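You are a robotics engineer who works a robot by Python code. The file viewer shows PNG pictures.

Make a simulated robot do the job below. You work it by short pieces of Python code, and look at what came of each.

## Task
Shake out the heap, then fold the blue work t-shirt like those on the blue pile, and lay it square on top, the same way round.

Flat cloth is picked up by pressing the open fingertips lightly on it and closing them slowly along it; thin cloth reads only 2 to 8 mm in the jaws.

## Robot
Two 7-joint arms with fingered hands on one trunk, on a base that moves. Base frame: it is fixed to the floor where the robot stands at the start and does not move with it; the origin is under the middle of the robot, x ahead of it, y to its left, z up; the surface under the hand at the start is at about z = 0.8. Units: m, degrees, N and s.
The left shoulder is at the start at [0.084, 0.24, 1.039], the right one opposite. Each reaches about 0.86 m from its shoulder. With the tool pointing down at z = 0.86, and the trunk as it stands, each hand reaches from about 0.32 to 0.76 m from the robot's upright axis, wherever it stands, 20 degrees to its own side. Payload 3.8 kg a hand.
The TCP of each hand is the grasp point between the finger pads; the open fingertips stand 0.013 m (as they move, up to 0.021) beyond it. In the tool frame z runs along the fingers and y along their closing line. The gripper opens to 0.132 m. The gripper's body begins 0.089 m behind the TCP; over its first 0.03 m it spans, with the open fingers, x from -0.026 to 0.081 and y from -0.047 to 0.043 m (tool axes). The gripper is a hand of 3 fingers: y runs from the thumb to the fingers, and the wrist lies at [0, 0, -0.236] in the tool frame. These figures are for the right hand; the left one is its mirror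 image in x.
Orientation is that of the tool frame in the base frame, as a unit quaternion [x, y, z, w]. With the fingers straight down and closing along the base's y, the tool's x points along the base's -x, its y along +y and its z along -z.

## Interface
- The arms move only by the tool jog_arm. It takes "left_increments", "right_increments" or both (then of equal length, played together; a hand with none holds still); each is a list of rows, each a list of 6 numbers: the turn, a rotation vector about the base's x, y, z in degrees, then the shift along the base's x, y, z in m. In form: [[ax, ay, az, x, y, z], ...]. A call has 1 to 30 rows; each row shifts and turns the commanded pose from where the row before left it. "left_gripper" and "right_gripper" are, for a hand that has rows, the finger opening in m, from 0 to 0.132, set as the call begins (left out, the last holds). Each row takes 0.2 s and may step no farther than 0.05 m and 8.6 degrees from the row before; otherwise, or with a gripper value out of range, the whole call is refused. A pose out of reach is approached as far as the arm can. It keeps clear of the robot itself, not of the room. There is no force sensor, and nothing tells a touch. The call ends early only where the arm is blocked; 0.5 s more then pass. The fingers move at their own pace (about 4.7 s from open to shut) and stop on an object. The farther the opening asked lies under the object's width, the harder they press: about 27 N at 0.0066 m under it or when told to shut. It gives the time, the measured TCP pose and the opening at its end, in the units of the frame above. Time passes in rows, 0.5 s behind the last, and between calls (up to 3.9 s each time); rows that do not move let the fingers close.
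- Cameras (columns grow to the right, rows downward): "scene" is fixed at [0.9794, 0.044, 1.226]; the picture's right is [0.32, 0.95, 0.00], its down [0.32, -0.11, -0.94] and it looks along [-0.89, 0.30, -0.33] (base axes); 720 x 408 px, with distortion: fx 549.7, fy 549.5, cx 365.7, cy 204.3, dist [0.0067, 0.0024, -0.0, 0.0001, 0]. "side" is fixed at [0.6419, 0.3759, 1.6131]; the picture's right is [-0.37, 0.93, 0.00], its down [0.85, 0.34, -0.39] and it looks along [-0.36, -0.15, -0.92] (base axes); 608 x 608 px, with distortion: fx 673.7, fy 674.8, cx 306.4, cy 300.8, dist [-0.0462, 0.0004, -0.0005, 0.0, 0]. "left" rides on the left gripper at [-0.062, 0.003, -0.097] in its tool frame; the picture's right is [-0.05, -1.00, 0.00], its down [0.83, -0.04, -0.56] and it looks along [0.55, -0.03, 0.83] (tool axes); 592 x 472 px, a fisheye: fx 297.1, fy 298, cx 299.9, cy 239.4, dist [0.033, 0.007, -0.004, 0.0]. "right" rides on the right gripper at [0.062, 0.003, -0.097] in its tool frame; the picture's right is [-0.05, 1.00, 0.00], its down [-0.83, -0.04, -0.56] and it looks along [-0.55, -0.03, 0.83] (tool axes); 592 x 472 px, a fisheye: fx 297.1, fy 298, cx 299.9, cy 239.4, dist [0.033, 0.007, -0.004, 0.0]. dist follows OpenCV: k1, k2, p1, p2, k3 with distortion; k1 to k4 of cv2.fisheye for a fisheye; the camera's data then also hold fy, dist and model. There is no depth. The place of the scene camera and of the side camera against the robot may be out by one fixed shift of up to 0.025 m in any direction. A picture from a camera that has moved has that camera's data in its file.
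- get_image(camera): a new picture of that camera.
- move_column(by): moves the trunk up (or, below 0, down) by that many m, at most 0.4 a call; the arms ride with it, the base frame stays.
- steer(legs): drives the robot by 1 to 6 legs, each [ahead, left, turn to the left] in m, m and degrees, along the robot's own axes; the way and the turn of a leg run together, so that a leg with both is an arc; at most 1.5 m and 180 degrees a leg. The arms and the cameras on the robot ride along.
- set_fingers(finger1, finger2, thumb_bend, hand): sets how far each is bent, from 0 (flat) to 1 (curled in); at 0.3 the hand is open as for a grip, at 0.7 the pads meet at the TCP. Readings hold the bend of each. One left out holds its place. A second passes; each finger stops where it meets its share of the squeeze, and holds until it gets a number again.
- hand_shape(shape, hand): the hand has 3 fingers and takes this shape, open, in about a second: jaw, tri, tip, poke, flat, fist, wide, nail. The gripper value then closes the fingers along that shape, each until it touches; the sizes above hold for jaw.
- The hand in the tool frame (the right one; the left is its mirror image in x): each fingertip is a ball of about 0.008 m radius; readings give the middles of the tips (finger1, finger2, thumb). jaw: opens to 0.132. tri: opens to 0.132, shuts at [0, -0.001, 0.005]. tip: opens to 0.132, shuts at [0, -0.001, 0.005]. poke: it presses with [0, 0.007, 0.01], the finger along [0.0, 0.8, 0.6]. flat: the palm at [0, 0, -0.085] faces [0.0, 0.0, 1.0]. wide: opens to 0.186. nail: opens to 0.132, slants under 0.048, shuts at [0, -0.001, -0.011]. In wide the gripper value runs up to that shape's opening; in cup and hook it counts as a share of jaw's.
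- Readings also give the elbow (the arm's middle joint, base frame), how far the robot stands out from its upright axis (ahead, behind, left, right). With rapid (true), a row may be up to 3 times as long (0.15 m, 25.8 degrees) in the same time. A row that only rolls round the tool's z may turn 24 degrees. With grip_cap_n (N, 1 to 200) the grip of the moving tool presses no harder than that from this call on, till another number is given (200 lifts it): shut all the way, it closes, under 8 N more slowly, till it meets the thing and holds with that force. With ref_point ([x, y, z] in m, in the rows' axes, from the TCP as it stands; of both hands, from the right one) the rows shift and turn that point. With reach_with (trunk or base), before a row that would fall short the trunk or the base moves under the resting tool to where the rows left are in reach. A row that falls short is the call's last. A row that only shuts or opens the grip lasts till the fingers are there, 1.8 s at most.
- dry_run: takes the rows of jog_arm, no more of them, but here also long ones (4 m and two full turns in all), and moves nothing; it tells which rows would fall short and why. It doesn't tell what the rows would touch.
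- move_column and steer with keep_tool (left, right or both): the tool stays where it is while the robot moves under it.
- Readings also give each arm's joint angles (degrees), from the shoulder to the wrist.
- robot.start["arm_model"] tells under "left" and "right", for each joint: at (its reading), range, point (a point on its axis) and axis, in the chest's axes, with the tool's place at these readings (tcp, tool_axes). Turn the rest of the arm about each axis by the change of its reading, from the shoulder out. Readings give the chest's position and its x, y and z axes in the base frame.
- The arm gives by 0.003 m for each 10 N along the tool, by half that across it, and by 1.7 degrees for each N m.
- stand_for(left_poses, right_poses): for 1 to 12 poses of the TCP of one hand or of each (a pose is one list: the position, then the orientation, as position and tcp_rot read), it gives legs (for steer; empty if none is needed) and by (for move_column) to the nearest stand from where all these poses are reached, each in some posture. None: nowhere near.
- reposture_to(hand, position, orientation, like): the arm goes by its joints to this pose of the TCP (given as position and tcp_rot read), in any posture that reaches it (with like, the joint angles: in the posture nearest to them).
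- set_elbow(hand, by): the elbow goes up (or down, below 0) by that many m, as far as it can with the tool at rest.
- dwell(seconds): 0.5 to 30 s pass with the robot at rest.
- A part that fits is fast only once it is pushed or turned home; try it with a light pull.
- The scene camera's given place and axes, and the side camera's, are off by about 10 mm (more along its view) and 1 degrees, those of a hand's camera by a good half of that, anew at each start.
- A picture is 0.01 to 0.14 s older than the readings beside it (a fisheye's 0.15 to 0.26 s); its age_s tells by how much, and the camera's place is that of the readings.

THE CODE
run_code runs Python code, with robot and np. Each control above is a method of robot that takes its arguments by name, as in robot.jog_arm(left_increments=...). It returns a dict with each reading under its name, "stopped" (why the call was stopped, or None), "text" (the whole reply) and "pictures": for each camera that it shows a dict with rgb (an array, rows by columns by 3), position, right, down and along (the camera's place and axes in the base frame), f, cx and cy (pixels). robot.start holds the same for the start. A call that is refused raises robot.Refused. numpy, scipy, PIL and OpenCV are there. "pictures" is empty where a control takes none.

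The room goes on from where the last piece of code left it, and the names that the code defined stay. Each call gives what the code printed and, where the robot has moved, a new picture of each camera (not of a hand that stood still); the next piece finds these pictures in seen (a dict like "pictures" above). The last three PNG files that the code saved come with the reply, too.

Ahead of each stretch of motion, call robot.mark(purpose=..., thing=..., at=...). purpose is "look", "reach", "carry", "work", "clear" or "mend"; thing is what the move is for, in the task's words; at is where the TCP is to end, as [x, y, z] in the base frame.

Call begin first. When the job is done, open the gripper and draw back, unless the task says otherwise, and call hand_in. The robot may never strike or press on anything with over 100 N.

Request:
begin()

```text
The code runs in /workdir/runs/start0.
t: 0.0
left_position: [0.3408, 0.4927, 1.0412]
left_tcp_rot: [0.0, 1.0, 0.001, -0.001]
left_grip_width: 0.132
left_shape: jaw
left_bend: [0.3, 0.3, 0.3]
left_fingertips: [[-0.012, 0.074, 0.005], [0.012, 0.0742, 0.0054], [-0.0001, -0.0748, 0.0037]]
left_joint angles: [59.3, 146.3, -35.6, 103.2, -42.6, 85.8, -93.4]
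left_elbow: [0.0441, 0.4548, 1.2782]
right_position: [0.4359, 0.0587, 1.0678]
right_tcp_rot: [0.0, 1.0, -0.001, -0.004]
right_grip_width: 0.132
right_shape: jaw
right_bend: [0.3, 0.3, 0.3]
right_fingertips: [[0.0119, 0.0744, 0.0052], [-0.0109, 0.074, 0.0059], [0.0009, -0.0752, 0.0038]]
right_joint angles: [135.5, 29.7, -54.7, 80.2, 105.6, -115.2, -2.6]
right_elbow: [0.396, -0.2061, 1.1711]
trunk travel left (down, up): [-0.35, 0.132]
robot x, y, heading: [0.0023, -0.003, -0.2]
stands out: [0.49, 0.28, 0.58, 0.3]
chest position: [0.0466, -0.0, 1.049]
chest axes: [[0.874, 0.0, -0.4859], [0.0, 1.0, 0.0], [0.4859, 0.0, 0.874]]
at 0 s; pictures: scene, right, left, side
```

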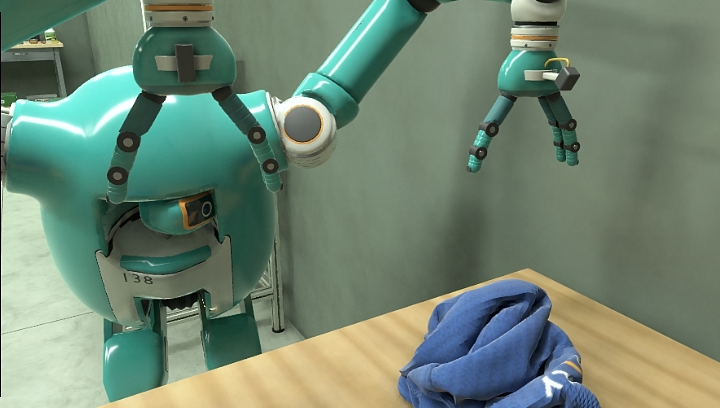

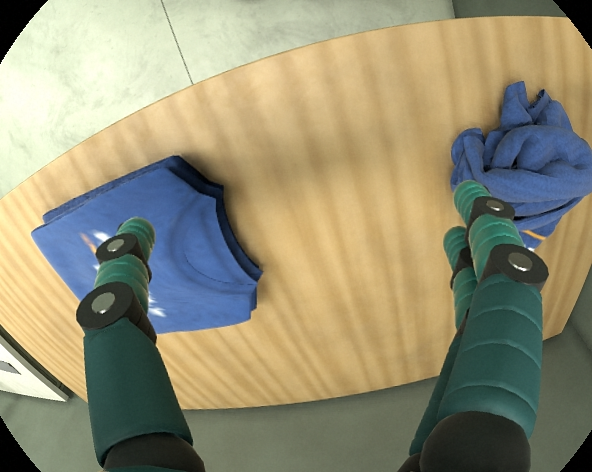

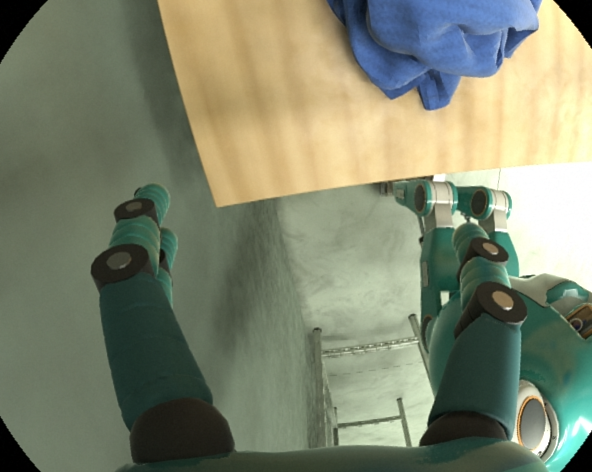

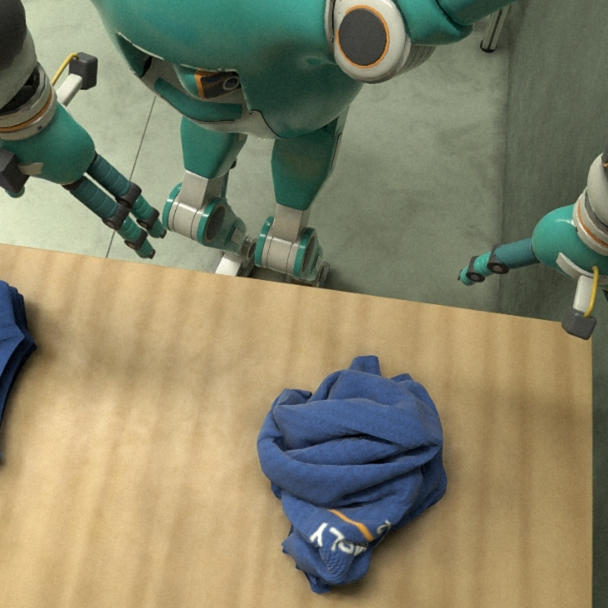

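```python
import cv2, numpy as np, json
from PIL import Image
from scipy.spatial.transform import Rotation as R
S=robot.start
print(S.keys())
for k,v in S['pictures'].items():
    print(k,{a:(b if a!='rgb' else b.shape) for a,b in v.items()})
print(S['arm_model'])
print(S['text'])
```

```text
dict_keys(['stopped', 'text', 't', 'left_position', 'left_tcp_rot', 'left_grip_width', 'left_shape', 'left_bend', 'left_fingertips', 'left_joint angles', 'left_elbow', 'right_position', 'right_tcp_rot', 'right_grip_width', 'right_shape', 'right_bend', 'right_fingertips', 'right_joint angles', 'right_elbow', 'trunk travel left (down, up)', 'robot x, y, heading', 'stands out', 'chest position', 'chest axes', 'pictures', 'arm_model'])
scene {'position': array([0.9794, 0.044 , 1.226 ]), 'right': array([0.3233, 0.9463, 0.    ]), 'down': array([ 0.3168, -0.1082, -0.9423]), 'along': array([-0.8917,  0.3047, -0.3348]), 'f': 549.7, 'cx': 365.7, 'cy': 204.3, 'fy': 549.5, 'dist': array([ 0.0067,  0.0024, -0.    ,  0.0001,  0.    ]), 'model': 'radial', 'age_s': 0.03, 'rgb': (408, 720, 3)}
right {'position': array([0.3743, 0.0617, 1.1662]), 'right': array([ 0.0516,  0.9987, -0.0018]), 'down': array([ 0.8352, -0.0421,  0.5483]), 'along': array([ 0.5475, -0.0297, -0.8363]), 'f': 297.1, 'cx': 299.9, 'cy': 239.4, 'fy': 298.0, 'dist': array([ 0.033,  0.007, -0.004,  0.   ]), 'model': 'fisheye', 'age_s': 0.23, 'rgb': (472, 592, 3)}
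left {'position': array([0.4033, 0.4957, 1.1392]), 'right': array([ 0.0521, -0.9986, -0.0017]), 'down': array([-0.8296, -0.0442,  0.5567]), 'along': array([-0.556 , -0.0277, -0.8307]), 'f': 297.1, 'cx': 299.9, 'cy': 239.4, 'fy': 298.0, 'dist': array([ 0.033,  0.007, -0.004,  0.   ]), 'model': 'fisheye', 'age_s': 0.243, 'rgb': (472, 592, 3)}
side {'position': array([0.6419, 0.3759, 1.6131]), 'right': array([-0.3718,  0.9283,  0.    ]), 'down': array([ 0.8544,  0.3422, -0.3911]), 'along': array([-0.3631, -0.1454, -0.9203]), 'f': 673.7, 'cx': 306.4, 'cy': 300.8, 'fy': 674.8, 'dist': array([-0.0462,  0.0004, -0.0005,  0.    ,  0.    ]), 'model': 'radial', 'age_s': 0.019, 'rgb': (608, 608, 3)}
{'left': {'at': [59.26, 146.28, -35.62, 103.2, -42.59, 85.77, -93.4], 'range': [[-66.0, 170.0], [-23.0, 147.0], [-147.0, 147.0], [2.0, 144.0], [-164.0, 164.0], [-115.0, 115.0], [-172.0, 172.0]], 'point': [[0.02, 0.1739, 0.0], [0.0375, 0.24, 0.0095], [-0.0149, 0.3025, 0.0615], [-0.1134, 0.4546, 0.1992], [-0.0372, 0.4803, 0.2582], [0.1462, 0.4924, 0.3427], [0.1729, 0.4924, 0.2946]], 'axis': [[0.0, -0.9553, -0.2955], [0.5112, -0.254, 0.8211], [0.5419, -0.6462, -0.5373], [0.2445, 0.7329, -0.6349], [-0.9066, -0.0595, -0.4178], [-0.0528, 0.9982, -0.0276], [-0.4844, -0.0015, 0.8748]], 'slides': [False, False, False, False, False, False, False], 'tcp': [0.2607, 0.4927, 0.136], 'tool_axes': [[-0.8749, -0.0003, -0.4844], [-0.001, 1.0, 0.0011], [0.4844, 0.0015, -0.8748]]}, 'right': {'at': [135.48, 29.66, -54.67, 80.17, 105.59, -115.19, -2.6], 'range': [[-66.0, 170.0], [-23.0, 147.0], [-147.0, 147.0], [2.0, 144.0], [-164.0, 164.0], [-115.0, 115.0], [-172.0, 172.0]], 'point': [[0.02, -0.1739, 0.0], [0.0343, -0.2326, 0.0334], [0.1005, -0.2326, 0.1039], [0.2465, -0.2056, 0.2764], [0.2519, -0.1241, 0.3336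], [0.218, 0.0589, 0.413], [0.2443, 0.0589, 0.3647]], 'axis': [[0.0, -0.9553, 0.2955], [0.713, -0.2072, -0.6699], [0.6847, -0.0005, 0.7289], [-0.6692, -0.3967, 0.6284], [-0.1677, 0.9044, 0.3923], [0.8771, -0.0447, 0.4782], [0.4786, -0.001, -0.878]], 'slides': [False, False, False, False, False, False, False], 'tcp': [0.3311, 0.0587, 0.2055], 'tool_axes': [[-0.878, -0.0007, -0.4786], [-0.0001, 1.0, -0.0012], [0.4786, -0.001, -0.878]]}}
t: 0.0
left_position: [0.3408, 0.4927, 1.0412]
left_tcp_rot: [0.0, 1.0, 0.001, -0.001]
left_grip_width: 0.132
left_shape: jaw
left_bend: [0.3, 0.3, 0.3]
left_fingertips: [[-0.012, 0.074, 0.005], [0.012, 0.0742, 0.0054], [-0.0001, -0.0748, 0.0037]]
left_joint angles: [59.3, 146.3, -35.6, 103.2, -42.6, 85.8, -93.4]
left_elbow: [0.0441, 0.4548, 1.2782]
right_position: [0.4359, 0.0587, 1.0678]
right_tcp_rot: [0.0, 1.0, -0.001, -0.004]
right_grip_width: 0.132
right_shape: jaw
right_bend: [0.3, 0.3, 0.3]
right_fingertips: [[0.0119, 0.0744, 0.0052], [-0.0109, 0.074, 0.0059], [0.0009, -0.0752, 0.0038]]
right_joint angles: [135.5, 29.7, -54.7, 80.2, 105.6, -115.2, -2.6]
right_elbow: [0.396, -0.2061, 1.1711]
trunk travel left (down, up): [-0.35, 0.132]
robot x, y, heading: [0.0023, -0.003, -0.2]
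stands out: [0.49, 0.28, 0.58, 0.3]
chest position: [0.0466, -0.0, 1.049]
chest axes: [[0.874, 0.0, -0.4859], [0.0, 1.0, 0.0], [0.4859, 0.0, 0.874]]
at 0 s; pictures: none, as the robot has not moved
```

```python
def proj(c,P):
    P=np.asarray(P,float); sh=P.shape[:-1]; P=P.reshape(-1,3)-c['position']
    x=P@c['right']; y=P@c['down']; z=P@c['along']; d=c['dist']
    if c['model']=='fisheye':
        r=np.hypot(x,y)+1e-12; th=np.arctan2(r,z)
        td=th*(1+d[0]*th**2+d[1]*th**4+d[2]*th**6+d[3]*th**8)
        u=td*x/r; v=td*y/r
        bad=th>1.4
    else:
        bad=z<=0.01
        z=np.where(bad,1,z)
        a=x/z;b=y/z;r2=a*a+b*b
        bad|=r2>1.2
        k=1+d[0]*r2+d[1]*r2**2+d[4]*r2**3
        u=a*k+2*d[2]*a*b+d[3]*(r2+2*a*a); v=b*k+d[2]*(r2+2*b*b)+2*d[3]*a*b
    o=np.stack([c['f']*u+c['cx'],c['fy']*v+c['cy']],-1); o[bad]=-1000
    return o.reshape(*sh,2)
def ray(c,uv):
    K=np.array([[c['f'],0,c['cx']],[0,c['fy'],c['cy']],[0,0,1.]])
    p=np.array(uv,float).reshape(-1,1,2)
    if c['model']=='fisheye': n=cv2.fisheye.undistortPoints(p,K,np.array(c['dist'],float))
    else: n=cv2.undistortPoints(p,K,np.array(c['dist'],float))
    n=n.reshape(-1,2)
    d=n[:,:1]*c['right']+n[:,1:]*c['down']+c['along']
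    d/=np.linalg.norm(d,axis=1,keepdims=True)
    return d
def onz(c,uv,z=0.8):
    d=ray(c,uv); t=(z-c['position'][2])/d[:,2]
    return (c['position']+d*t[:,None]).squeeze()
def tri(obs):
    A=np.zeros((3,3));b=np.zeros(3);L=[]
    for c,uv in obs:
        d=ray(c,uv)[0];M=np.eye(3)-np.outer(d,d);A+=M;b+=M@c['position'];L.append((M,c['position']))
    p=np.linalg.solve(A,b)
    return p,[float(np.linalg.norm(M@(p-o))) for M,o in L]
def ortho(c,z=0.8,xr=(0.15,0.95),yr=(-0.65,0.7),res=0.00125,grid=True,step=0.1):
    # picture: up = +x, left = +y (as the robot sees it)
    xs=np.arange(xr[1],xr[0],-res); ys=np.arange(yr[1],yr[0],-res)
    X,Y=np.meshgrid(xs,ys,indexing='ij')
    uv=proj(c,np.stack([X,Y,np.full_like(X,z)],-1)).astype(np.float32)
    im=cv2.remap(np.ascontiguousarray(c['rgb']),uv[...,0],uv[...,1],cv2.INTER_CUBIC)
    if grid:
        ov=im.copy()
        for x in np.arange(np.ceil(xr[0]/step)*step,xr[1],step):
            r=int(round((xr[1]-x)/res)); cv2.line(ov,(0,r),(im.shape[1],r),(255,255,255),1)
        for y in np.arange(np.ceil(yr[0]/step)*step,yr[1],step):
            q=int(round((yr[1]-y)/res)); cv2.line(ov,(q,0),(q,im.shape[0]),(255,255,255),1)
        im=cv2.addWeighted(im,0.7,ov,0.3,0)
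        for x in np.arange(np.ceil(xr[0]/step)*step,xr[1],step):
            r=int(round((xr[1]-x)/res)); cv2.putText(im,'%.2f'%x,(2,r-2),0,0.4,(255,0,0),1)
        for y in np.arange(np.ceil(yr[0]/step)*step,yr[1],step):
            q=int(round((yr[1]-y)/res)); cv2.putText(im,'%.2f'%y,(q+2,12),0,0.4,(255,0,0),1)
    return im
def save(n,im): Image.fromarray(im).save(n)
def crop(c,x0,y0,x1,y1,s=3):
    return cv2.resize(np.ascontiguousarray(c['rgb'][y0:y1,x0:x1]),None,fx=s,fy=s,interpolation=cv2.INTER_CUBIC)
P0=S['pictures']
save('o_right.png',ortho(P0['right']))
save('o_side.png',ortho(P0['side']))
save('o_left.png',ortho(P0['left']))
print(tri([(P0['scene'],(528,268)),(P0['left'],(218,207))]))
print(onz(P0['scene'],(528,268)),onz(P0['left'],(218,207)),onz(P0['side'],(591,325)))
```

```text
(array([0.22031642, 0.60450802, 0.7865523 ]), [0.008412313919569748, 0.008412313919569772])
[0.25049354 0.59223928 0.8       ] [0.22157038 0.59452179 0.8       ] [0.21509057 0.60431417 0.8       ]
at 0 s; pictures: o_right.png, o_side.png, o_left.png
```

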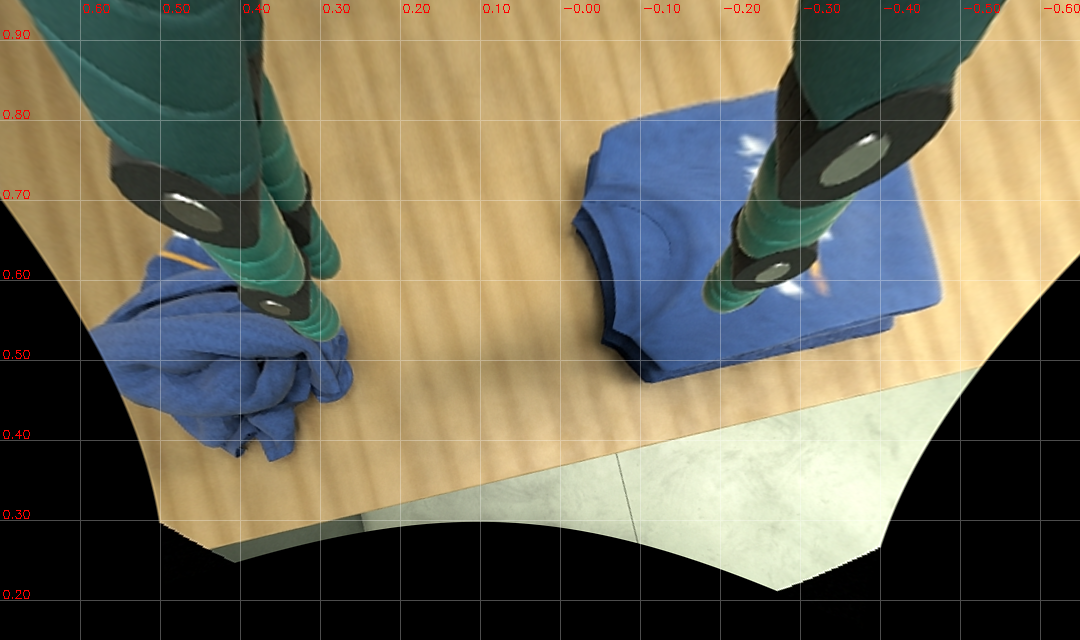

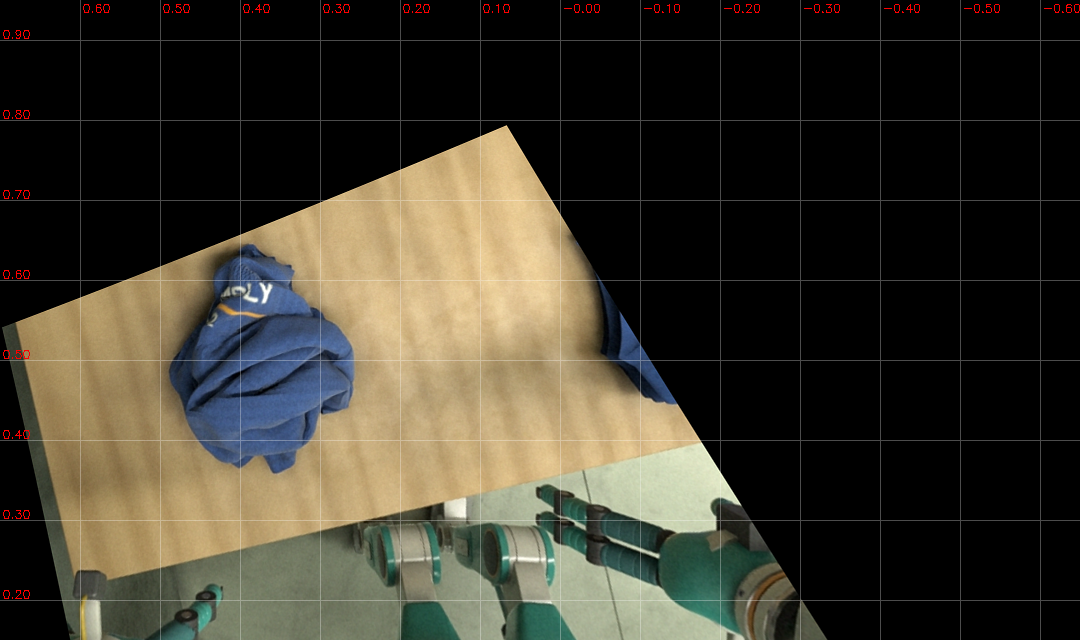

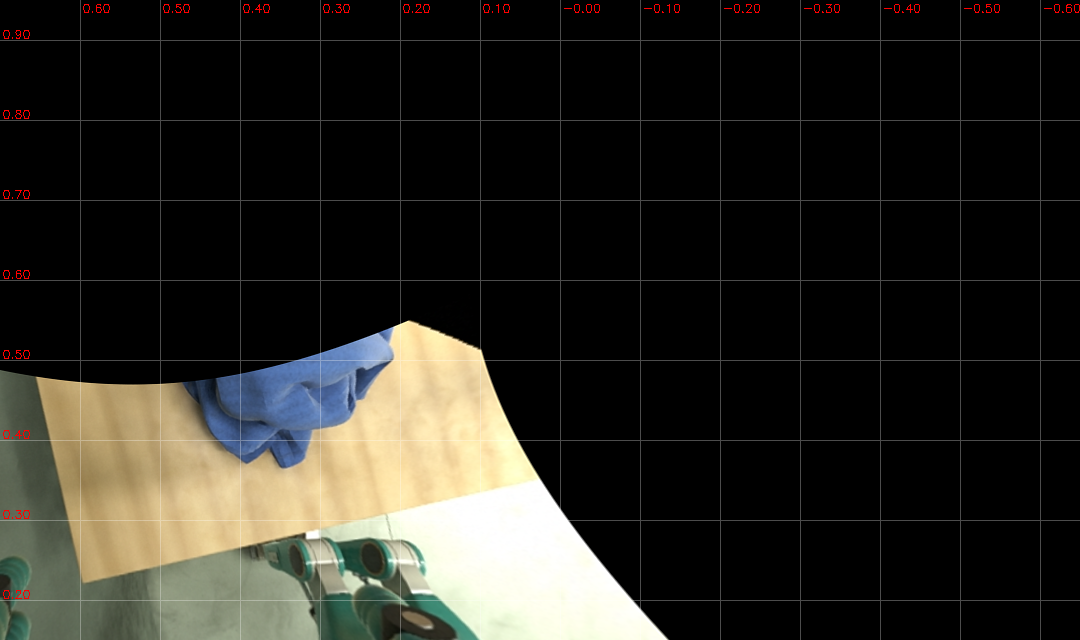

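```python
save('a.png',crop(P0['right'],10,130,290,360,4))
save('b.png',crop(P0['side'],230,330,480,608,4))
save('c.png',ortho(P0['right'],xr=(0.1,1.4),yr=(-1.2,0.9),res=0.002))
```

```text
at 0 s; pictures: a.png, b.png, c.png
```

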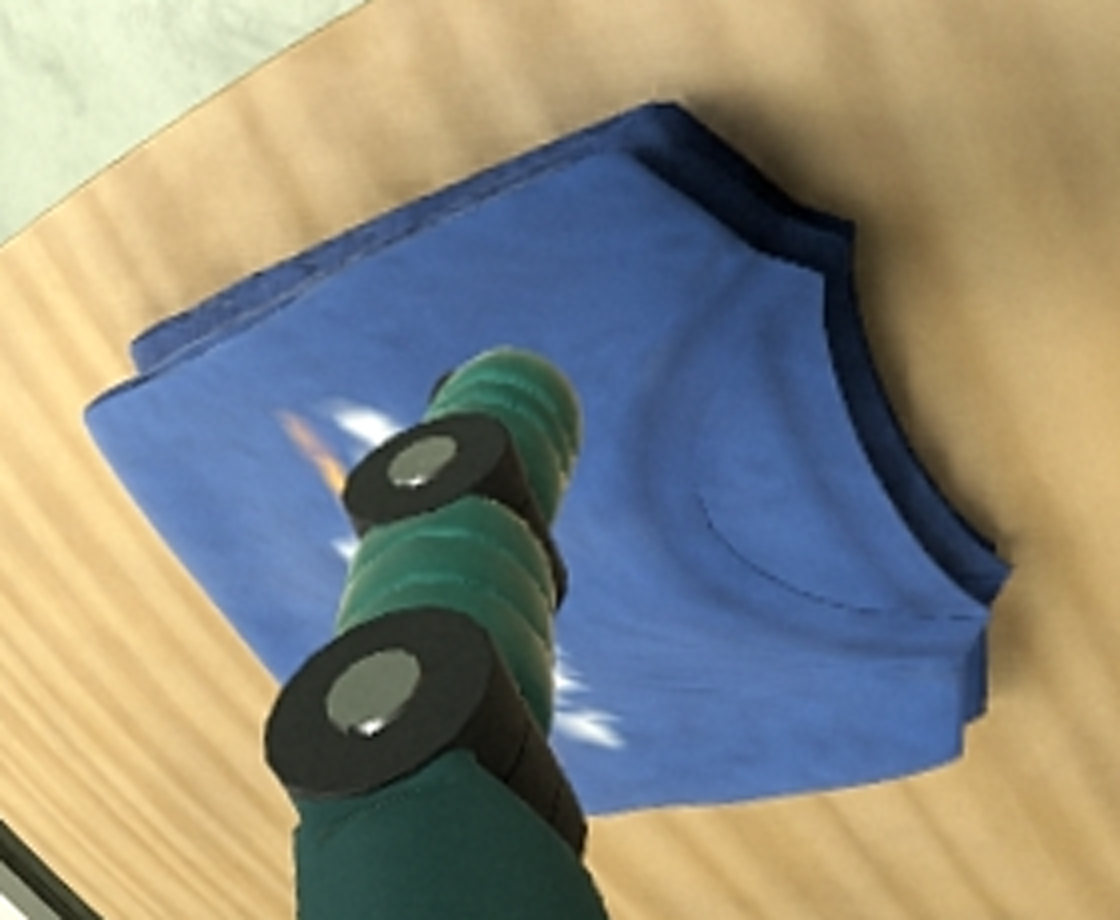

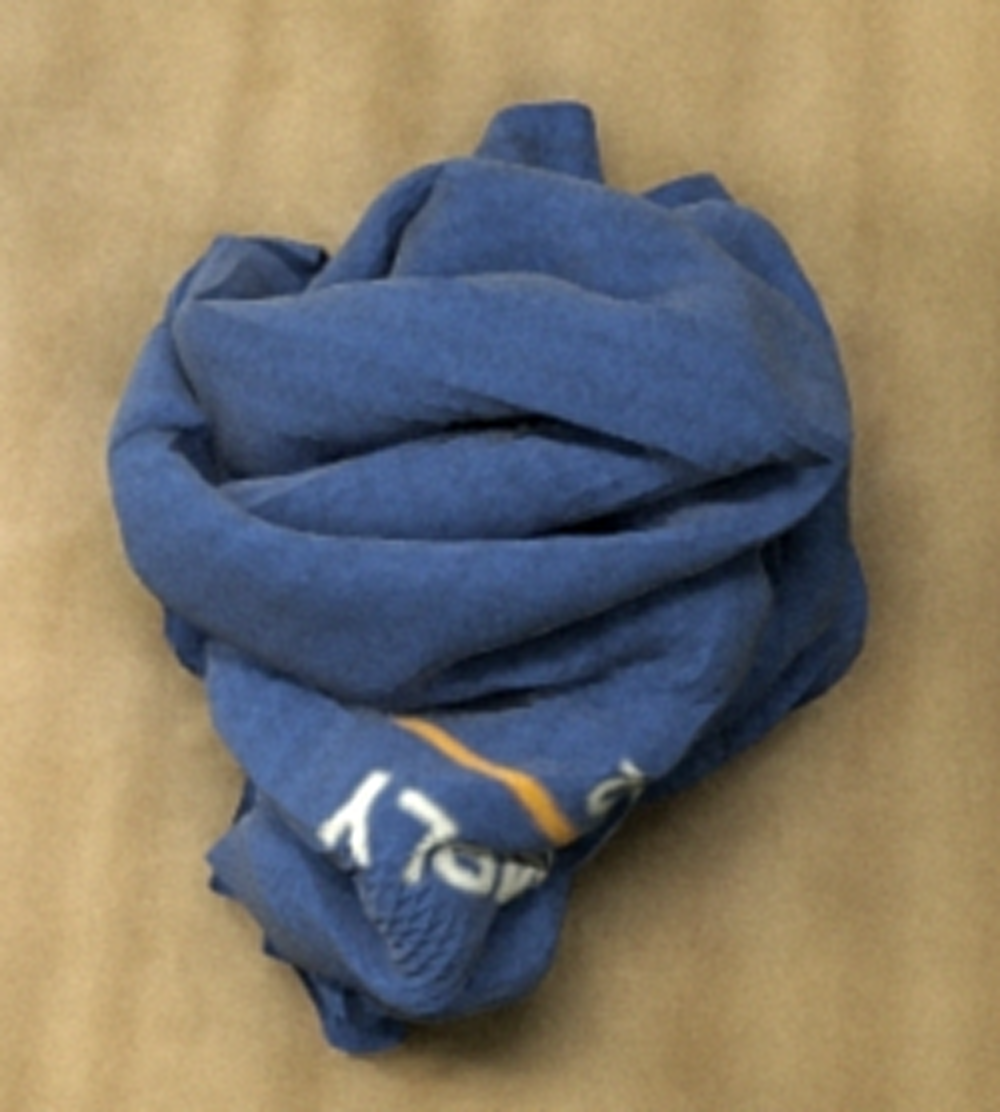

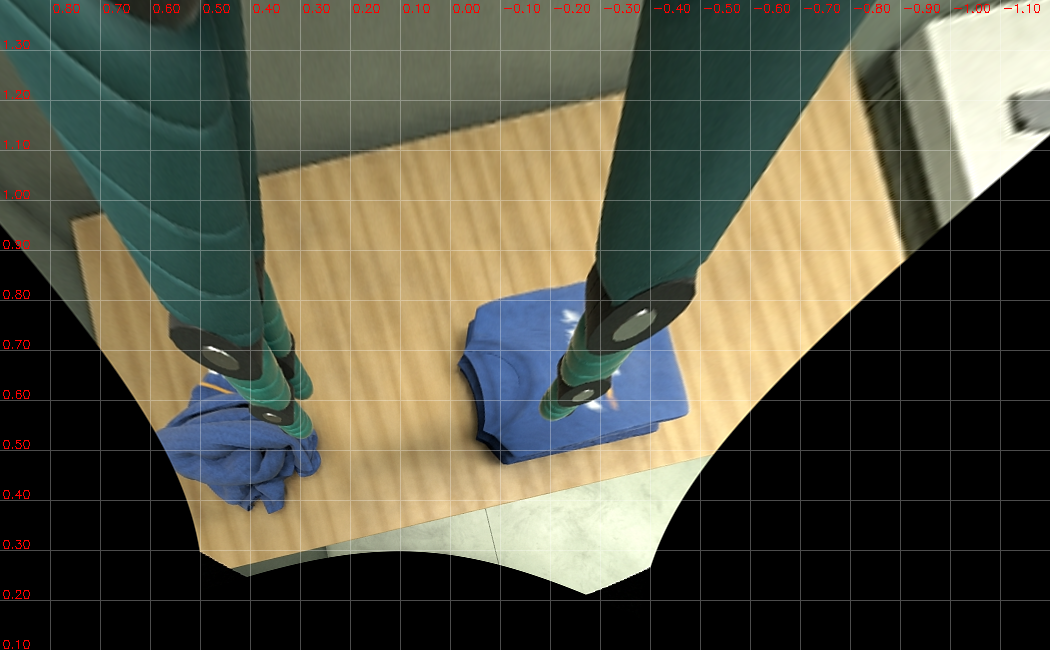

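```python
import os
print(os.cpu_count())
c=P0['right']
e=onz(c,[(193,84),(300,48),(100,132),(400,24),(20,185)]); print(e); print(np.degrees(np.arctan(np.polyfit(e[:,1],e[:,0],1)[0])))
c=P0['side']
e=onz(c,[(2,243),(200,271),(400,299),(555,321)]); print(e); print(np.degrees(np.arctan(np.polyfit(e[:,1],e[:,0],1)[0])))
c=P0['left']
e=onz(c,[(218,207),(380,181),(590,160)]); print(e); print(np.degrees(np.arctan(np.polyfit(e[:,1],e[:,0],1)[0])))
TH=np.radians(13.0)
Uv=np.array([np.cos(TH),np.sin(TH),0]);Vv=np.array([-np.sin(TH),np.cos(TH),0])
RT=np.stack([Uv,Vv,[0,0,1]],1)
def toT(p): return np.asarray(p)@RT
def toB(p): return np.asarray(p)@RT.T
np.set_printoptions(precision=4,suppress=True,linewidth=160)
print('wall',toT(onz(P0['side'],[(499,290),(503,200),(510,20)],0)))
print('wall',toT(onz(P0['left'],[(277,205),(290,260),(305,330)],0)))
print('corner',toT(onz(P0['left'],(218,207))), toT(onz(P0['right'],[(563,329),(185,409),(400,386)])))
print('pile base',toT(onz(P0['right'],[(178,156),(224,186),(263,272),(43,218)])))
for z in (0.83,0.84,0.85): print(z,toT(onz(P0['right'],[(166,168),(216,198),(257,283),(250,319),(31,234)],z)))
print(tri([(P0['right'],(224,186)),(P0['side'],(37,347))]))
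```

```text
2
[[ 0.38388487 -0.06883377  0.8       ]
 [ 0.354871    0.06217189  0.8       ]
 [ 0.42167748 -0.22052623  0.8       ]
 [ 0.32456985  0.17903729  0.8       ]
 [ 0.47439034 -0.44032406  0.8       ]]
-13.540788565859607
[[ 0.39677578 -0.17311288  0.8       ]
 [ 0.3338856   0.0991873   0.8       ]
 [ 0.27299073  0.36066629  0.8       ]
 [ 0.22721242  0.55882797  0.8       ]]
-13.05049439085248
[[0.22157038 0.59452179 0.8       ]
 [0.26918565 0.3888847  0.8       ]
 [0.352675   0.03032558 0.8       ]]
-13.084772022832375
wall [[-0.0755  0.6124  0.    ]
 [-0.3533  0.6124  0.    ]
 [-1.0328  0.6121 -0.    ]]
wall [[-0.0548  0.593   0.    ]
 [-0.3568  0.5949  0.    ]
 [-0.8956  0.6102  0.    ]]
corner [0.3496 0.5294 0.8   ] [[ 1.0911  0.5262  0.8   ]
 [ 1.1075 -0.5985  0.8   ]
 [ 1.1142  0.034   0.8   ]]
pile base [[ 0.4377 -0.2103  0.8   ]
 [ 0.4982 -0.1659  0.8   ]
 [ 0.6529 -0.1647  0.8   ]
 [ 0.4374 -0.5255  0.8   ]]
0.83 [[ 0.4415 -0.2176  0.83  ]
 [ 0.5005 -0.1709  0.83  ]
 [ 0.6484 -0.1696  0.83  ]
 [ 0.7225 -0.2114  0.83  ]
 [ 0.4477 -0.5442  0.83  ]]
0.84 [[ 0.4397 -0.2118  0.84  ]
 [ 0.4969 -0.1665  0.84  ]
 [ 0.6404 -0.1652  0.84  ]
 [ 0.7122 -0.2058  0.84  ]
 [ 0.4457 -0.5287  0.84  ]]
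0.85 [[ 0.4378 -0.2061  0.85  ]
 [ 0.4933 -0.1621  0.85  ]
 [ 0.6324 -0.1609  0.85  ]
 [ 0.702  -0.2002  0.85  ]
 [ 0.4436 -0.5132  0.85  ]]
(array([ 0.5134, -0.0413,  0.8204]), [0.0021259466710198942, 0.00212594667101994])
at 0 s; pictures: none, as the robot has not moved
```

```python
AM=S['arm_model']
def fk(hand,q,chest=None,full=False):
    m=AM[hand]; Rr=np.eye(3); t=np.zeros(3); pts=[];axs=[]
    for i in range(7):
        p=np.array(m['point'][i]);a=np.array(m['axis'][i]);a/=np.linalg.norm(a)
        pts.append(Rr@p+t);axs.append(Rr@a)
        Ri=R.from_rotvec(a*np.radians(q[i]-m['at'][i])).as_matrix()
        t=Rr@(p-Ri@p)+t; Rr=Rr@Ri
    p=Rr@np.array(m['tcp'])+t; Rt=Rr@np.array(m['tool_axes']).T
    pts=np.array(pts);axs=np.array(axs)
    if chest is not None:
        cp,cR=chest; p=cR@p+cp;Rt=cR@Rt;pts=pts@cR.T+cp;axs=axs@cR.T
    return (p,Rt,pts,axs) if full else (p,Rt)
def chest_of(s): return np.array(s['chest position']),np.array(s['chest axes']).T
for h in ('left','right'):
    p,Rt,pts,axs=fk(h,S[h+'_joint angles'],chest_of(S),True); print(p,S[h+'_position']);print(pts)
    print(np.linalg.norm(pts[3]-pts[1]),np.linalg.norm(pts[5]-pts[3]),np.linalg.norm(p-pts[5]))
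r=robot.dry_run(left_increments=[[0,0,0,0.2,-0.1,-0.1]],right_increments=[[0,0,0,0.1,-0.2,-0.1]])
print(r)
r=robot.stand_for(left_poses=[[0.75,0.3,0.81,0,1,0,0]],right_poses=[[0.75,-0.2,0.81,0,1,0,0]])
print(r)
import inspect
print([x for x in dir(robot) if not x.startswith('_')])
```

```text
[0.3405 0.4927 1.0415] [0.3408, 0.4927, 1.0412]
[[0.0641 0.1739 1.0393]
 [0.084  0.24   1.0391]
 [0.0634 0.3025 1.11  ]
 [0.0441 0.4545 1.2782]
 [0.1394 0.4802 1.2929]
 [0.3407 0.4923 1.2778]
 [0.3407 0.4923 1.2228]]
0.32374153224776525 0.299016778995327 0.23629181855183762
[0.4359 0.0584 1.0678] [0.4359, 0.0587, 1.0678]
[[ 0.0641 -0.1739  1.0393]
 [ 0.0928 -0.2326  1.0615]
 [ 0.1849 -0.2327  1.091 ]
 [ 0.3963 -0.2058  1.1709]
 [ 0.4288 -0.1243  1.2183]
 [ 0.4378  0.0587  1.3041]
 [ 0.4373  0.0587  1.2491]]
0.3237347959277311 0.2990511159510066 0.23631862642236046
{'stopped': None, 'text': 'every row is in reach\nleft fingertips at the last pose, as now bent (base frame): [[0.553, 0.467, 0.936], [0.529, 0.467, 0.936], [0.541, 0.318, 0.937]]\nright fingertips at the last pose, as now bent (base frame): [[0.524, -0.067, 0.963], [0.548, -0.067, 0.963], [0.536, -0.216, 0.964]]', 'every row is in reach': '', 'left fingertips at the last pose, as now bent (base frame)': [[0.553, 0.467, 0.936], [0.529, 0.467, 0.936], [0.541, 0.318, 0.937]], 'right fingertips at the last pose, as now bent (base frame)': [[0.524, -0.067, 0.963], [0.548, -0.067, 0.963], [0.536, -0.216, 0.964]], 'pictures': {}}
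{'stopped': None, 'text': 'legs: [[0.225, 0.0, 0.0]]\nby: 0.0', 'legs': [[0.225, 0.0, 0.0]], 'by': 0.0, 'pictures': {}}
['Refused', 'start']
at 0 s; pictures: scene, side
```

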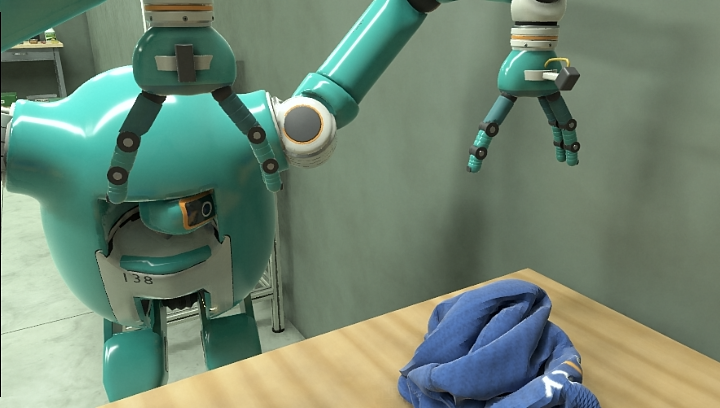

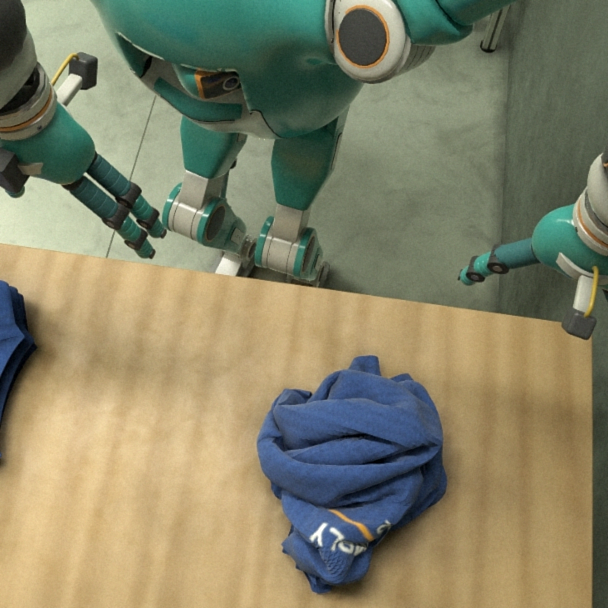

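```python
from scipy.optimize import least_squares
from scipy.spatial.transform import Slerp
from scipy.interpolate import CubicSpline, PchipInterpolator
ST=dict(S)
def upd(r):
    for k,v in r.items():
        if k not in('pictures',): ST[k]=v
    return r
def pose(h): return np.array(ST[h+'_position'],float),R.from_quat(ST[h+'_tcp_rot'])
def ori(h,tilt=0,az=0,roll=0):
    """table-frame: fingers lean by tilt from straight down toward azimuth az (0=+U, 90=+V); camera on top at roll 0"""
    base=np.array([[-1,0,0],[0,1,0],[0,0,-1.]]).T if h=='left' else np.array([[1,0,0],[0,-1,0],[0,0,-1.]]).T
    return R.from_matrix(RT)*R.from_euler('z',az,degrees=True)*R.from_euler('y',-tilt,degrees=True)*R.from_euler('z',roll,degrees=True)*R.from_matrix(base)
def chest_at(U,V,head=0,s=None):
    s=s or ST
    cp,cR=chest_of(S)
    Rz=RT@R.from_euler('z',head,degrees=True).as_matrix()
    return toB([U,V,0])+Rz@cp,Rz@cR
def ik(h,p,Rt,chest,q0,wq=0.002):
    rg=np.array(AM[h]['range']); q0=np.clip(np.array(q0,float),rg[:,0]+0.5,rg[:,1]-0.5)
    def f(q):
        pp,RR=fk(h,q,chest)
        return np.r_[(pp-p)*100,R.from_matrix(RR@Rt.as_matrix().T).as_rotvec()*30,wq*(q-q0)]
    o=least_squares(f,q0,bounds=(rg[:,0],rg[:,1]))
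    pp,RR,pts,_=fk(h,o.x,chest,True)
    return o.x,np.linalg.norm(pp-p),toT(pts[3])
ch=chest_at(0.10,0.10)
for h in('left','right'):
  for p,t,az in [((0.67,0.245,0.85),20,0),((0.6,0.18,1.55),90,0),((0.88,0.45 if h=='left' else -0.12,0.81),45,0),((0.4,0.45 if h=='left' else -0.12,0.81),0,0)]:
    for q0 in ([90,50,-50,80,100,-80,87],[60,60,-30,90,-60,80,-93]):
        a=az+(30 if (h=='right' and p[1]>0.1) else 0)
        q,e,el=ik(h,toB(p),ori(h,t,a),ch,q0); print(h,p,t,q.round(0),round(e,3),el)
print(tri([(P0['left'],(432,197)),(P0['side'],(283,245))]))
print(tri([(P0['scene'],(207,209)),(P0['side'],(229,83))]))
print(tri([(P0['scene'],(548,385)),(P0['side'],(318,535))]))
print(tri([(P0['scene'],(303,124)),(P0['side'],(362,36))]))
```

```text
left (0.67, 0.245, 0.85) 20 [ 94.  57. -50. 109.  66. -97. 157.] 0.0 [0.4634 0.507  1.0022]
left (0.67, 0.245, 0.85) 20 [  89.   53.  -41.  109. -118.  103.  -26.] 0.0 [0.4628 0.4966 0.9714]
left (0.6, 0.18, 1.55) 90 [166.  46. -49.  73.  44. -98. 134.] 0.0 [0.3847 0.3737 1.3233]
left (0.6, 0.18, 1.55) 90 [   6.  147.   90.   88. -111.   69.  -33.] 0.072 [0.2822 0.4941 1.3   ]
left (0.88, 0.45, 0.81) 45 [ 83.  62. -44.  71.  53. -52. 121.] 0.0 [0.429  0.5436 0.9716]
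left (0.88, 0.45, 0.81) 45 [  79.   58.  -35.   71. -131.   56.  -63.] 0.0 [0.4278 0.5362 0.9504]
left (0.4, 0.45, 0.81) 0 [  20.   70.   24.  143.   86. -115.  141.] 0.0 [0.2083 0.643  0.9223]
left (0.4, 0.45, 0.81) 0 [ 18.  72.  24. 143. -93. 112. -38.] 0.0 [0.2053 0.648  0.9354]
right (0.67, 0.245, 0.85) 20 [114.  19. -64.  75.  67. -86. 138.] 0.0 [ 0.5114 -0.0778  1.029 ]
right (0.67, 0.245, 0.85) 20 [ 111.   18.  -59.   74. -118.   89.  -44.] 0.0 [ 0.5089 -0.0738  1.0122]
right (0.6, 0.18, 1.55) 90 [164.  36. -45.  64.  58. -75. 130.] 0.0 [ 0.3983 -0.1239  1.3156]
right (0.6, 0.18, 1.55) 90 [ 163.   35.  -41.   64. -125.   77.  -52.] 0.0 [ 0.4035 -0.1173  1.3108]
right (0.88, -0.12, 0.81) 45 [ 87.  50. -47.  75.  40. -62. 135.] 0.0 [ 0.4644 -0.2849  0.9551]
right (0.88, -0.12, 0.81) 45 [  84.   47.  -39.   75. -144.   65.  -49.] 0.0 [ 0.4616 -0.2765  0.9355]
right (0.4, -0.12, 0.81) 0 [  60.   64.  -20.  144.   89. -115.  172.] 0.02 [ 0.3601 -0.3852  0.9219]
right (0.4, -0.12, 0.81) 0 [ 61.  64. -20. 144. -91. 115.  -7.] 0.02 [ 0.3624 -0.3841  0.9231]
(array([0.074 , 0.0965, 0.4048]), [0.004384610639163151, 0.004384610639163215])
(array([0.1315, 0.0676, 0.9322]), [0.0035221117751935583, 0.0035221117751936064])
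(array([0.5932, 0.3709, 0.8624]), [0.0027170646099963177, 0.002717064609996258])
(array([0.1087, 0.2305, 1.052 ]), [0.0038269816497020917, 0.0038269816497021347])
at 0 s; pictures: none, as the robot has not moved
```

```python
def status():
    for h in('left','right'):
        p,Rt=pose(h); M=RT.T@Rt.as_matrix()
        print(h,'T',toT(p).round(4),'z',M[:,2].round(2),'y',M[:,1].round(2),'grip',ST[h+'_grip_width'],'q',ST[h+'_joint angles'],'elb',toT(ST[h+'_elbow']).round(3))
    x,y,hd=ST['robot x, y, heading']
    print('t',ST['t'],'base T',toT([x,y,0])[:2].round(3),round(hd-13,1),'chest',toT(ST['chest position']).round(3),np.round(ST['chest axes'][0],2),ST['trunk travel left (down, up)'],'stopped',ST['stopped'])
robot.mark(purpose='reach',thing='heap (blue work t-shirt)',at=[0.59,0.39,0.86])
r=upd(robot.move_column(by=0.12)); status(); print(r['text'])
```

```text
left T [0.4426 0.4032 1.1608] z [-0.  0. -1.] y [0.23 0.97 0.  ] grip 0.132 q [41.3, 105.1, -4.2, 95.7, -70.9, 113.5, -72.7] elb [0.197 0.515 1.27 ]
right T [ 0.4381 -0.0412  1.1872] z [-0.01 -0.   -1.  ] y [ 0.23  0.97 -0.  ] grip 0.132 q [116.0, 22.2, -53.2, 67.6, 98.6, -115.1, -14.7] elb [ 0.289 -0.264  1.295]
t 2.6 base T [ 0.002 -0.003] -13.2 chest [-0.007  0.002  1.175] [ 0.98  0.   -0.18] [-0.47, 0.012] stopped None
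t: 2.6
left_position: [0.3406, 0.4924, 1.1608]
left_tcp_rot: [0.001, 1.0, 0.001, -0.001]
left_grip_width: 0.132
left_shape: jaw
left_bend: [0.3, 0.3, 0.3]
left_fingertips: [[-0.012, 0.074, 0.005], [0.012, 0.0742, 0.0054], [-0.0001, -0.0748, 0.0037]]
left_joint angles: [41.3, 105.1, -4.2, 95.7, -70.9, 113.5, -72.7]
left_elbow: [0.0761, 0.546, 1.27]
right_position: [0.4361, 0.0584, 1.1872]
right_tcp_rot: [0.001, 1.0, -0.002, -0.004]
right_grip_width: 0.132
right_shape: jaw
right_bend: [0.3, 0.3, 0.3]
right_fingertips: [[0.0119, 0.0744, 0.0052], [-0.0109, 0.074, 0.0059], [0.0009, -0.0752, 0.0038]]
right_joint angles: [116.0, 22.2, -53.2, 67.6, 98.6, -115.1, -14.7]
right_elbow: [0.3409, -0.192, 1.2952]
trunk travel left (down, up): [-0.47, 0.012]
robot x, y, heading: [0.0023, -0.003, -0.2]
stands out: [0.48, 0.28, 0.61, 0.3]
chest position: [-0.0075, -0.0001, 1.1746]
chest axes: [[0.9843, 0.0, -0.1767], [0.0, 1.0, 0.0002], [0.1767, -0.0002, 0.9843]]
at 3 s; pictures: scene, right, left, side
```

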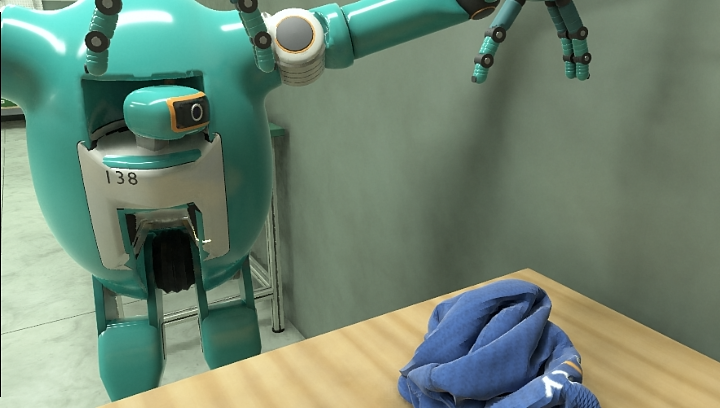

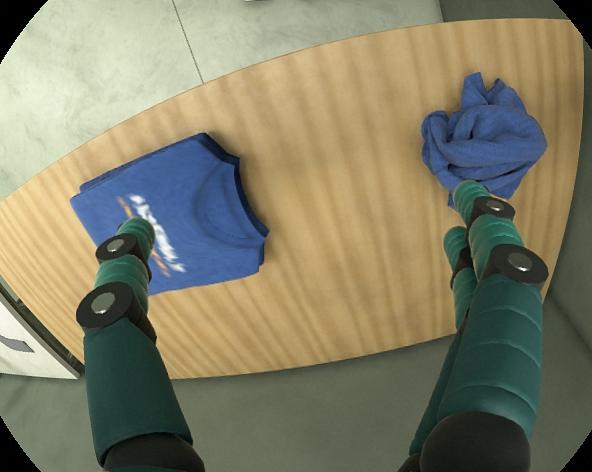

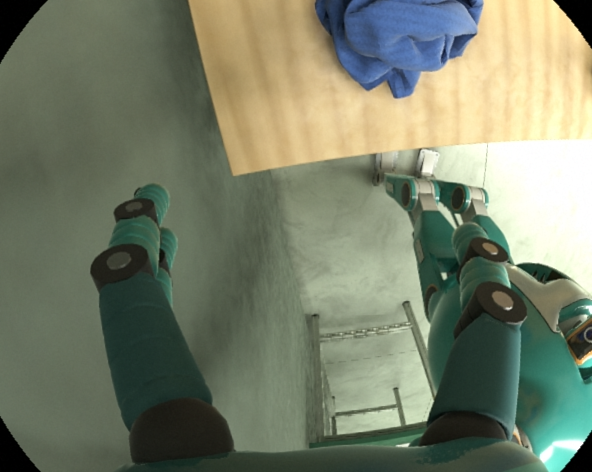

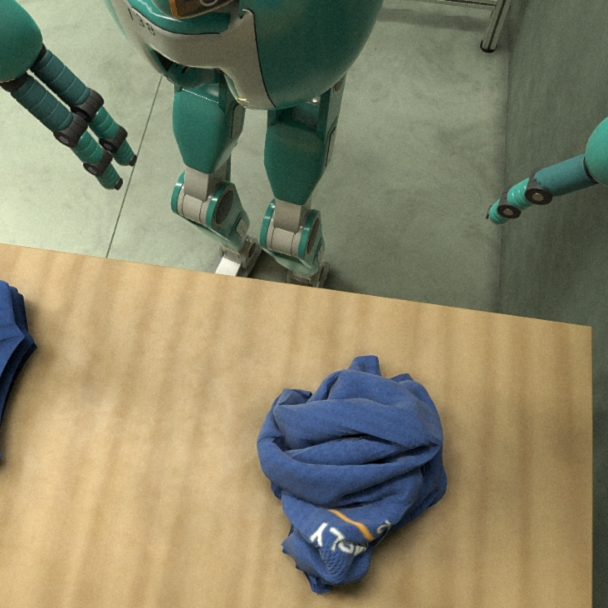

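```python
P1=dict(seen)
def orthoT(c,z=0.8,ur=(0.25,1.15),vr=(-0.6,0.62),res=0.00125,grid=True,step=0.1):
    c=dict(c)
    for k in('position','right','down','along'): c[k]=toT(c[k])
    return ortho(c,z,ur,vr,res,grid,step)
save('a.png',crop(P1['right'],50,110,300,320,4))
save('b.png',orthoT(P1['right'],z=0.845,ur=(0.35,0.8),vr=(-0.6,-0.1),res=0.0005,step=0.05))
save('c.png',crop(P1['right'],400,50,570,230,5))
print(tri([(P0['left'],(218,207)),(P1['left'],(233,176)),(P1['side'],(591,325.5))]))
print(tri([(P1['right'],(581,22)),(P1['left'],(233,176))]))
for a,b in [((257.5,284),(266,238)),((216,198),(235,164)),((31,234),(70,200)),((250,319),(259,272))]:
    p,e=tri([(P0['right'],a),(P1['right'],b)]);print(toT(p),e)
```

```text
(array([0.2111, 0.6031, 0.7856]), [0.004609204421217488, 0.0010172742307845977, 0.005551210715844962])
(array([0.2256, 0.596 , 0.8082]), [0.0048454582270847195, 0.004845458227084678])
[ 0.6322 -0.16    0.8526] [0.00023030305662932228, 0.0002303030566293749]
[ 0.4906 -0.1604  0.8553] [0.0009239576704786214, 0.000923957670478653]
[ 0.4415 -0.5079  0.8536] [0.0013686718675309175, 0.0013686718675311252]
[ 0.7034 -0.2009  0.8487] [0.00013141504423086999, 0.00013141504423095995]
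at 3 s; pictures: a.png, b.png, c.png
```

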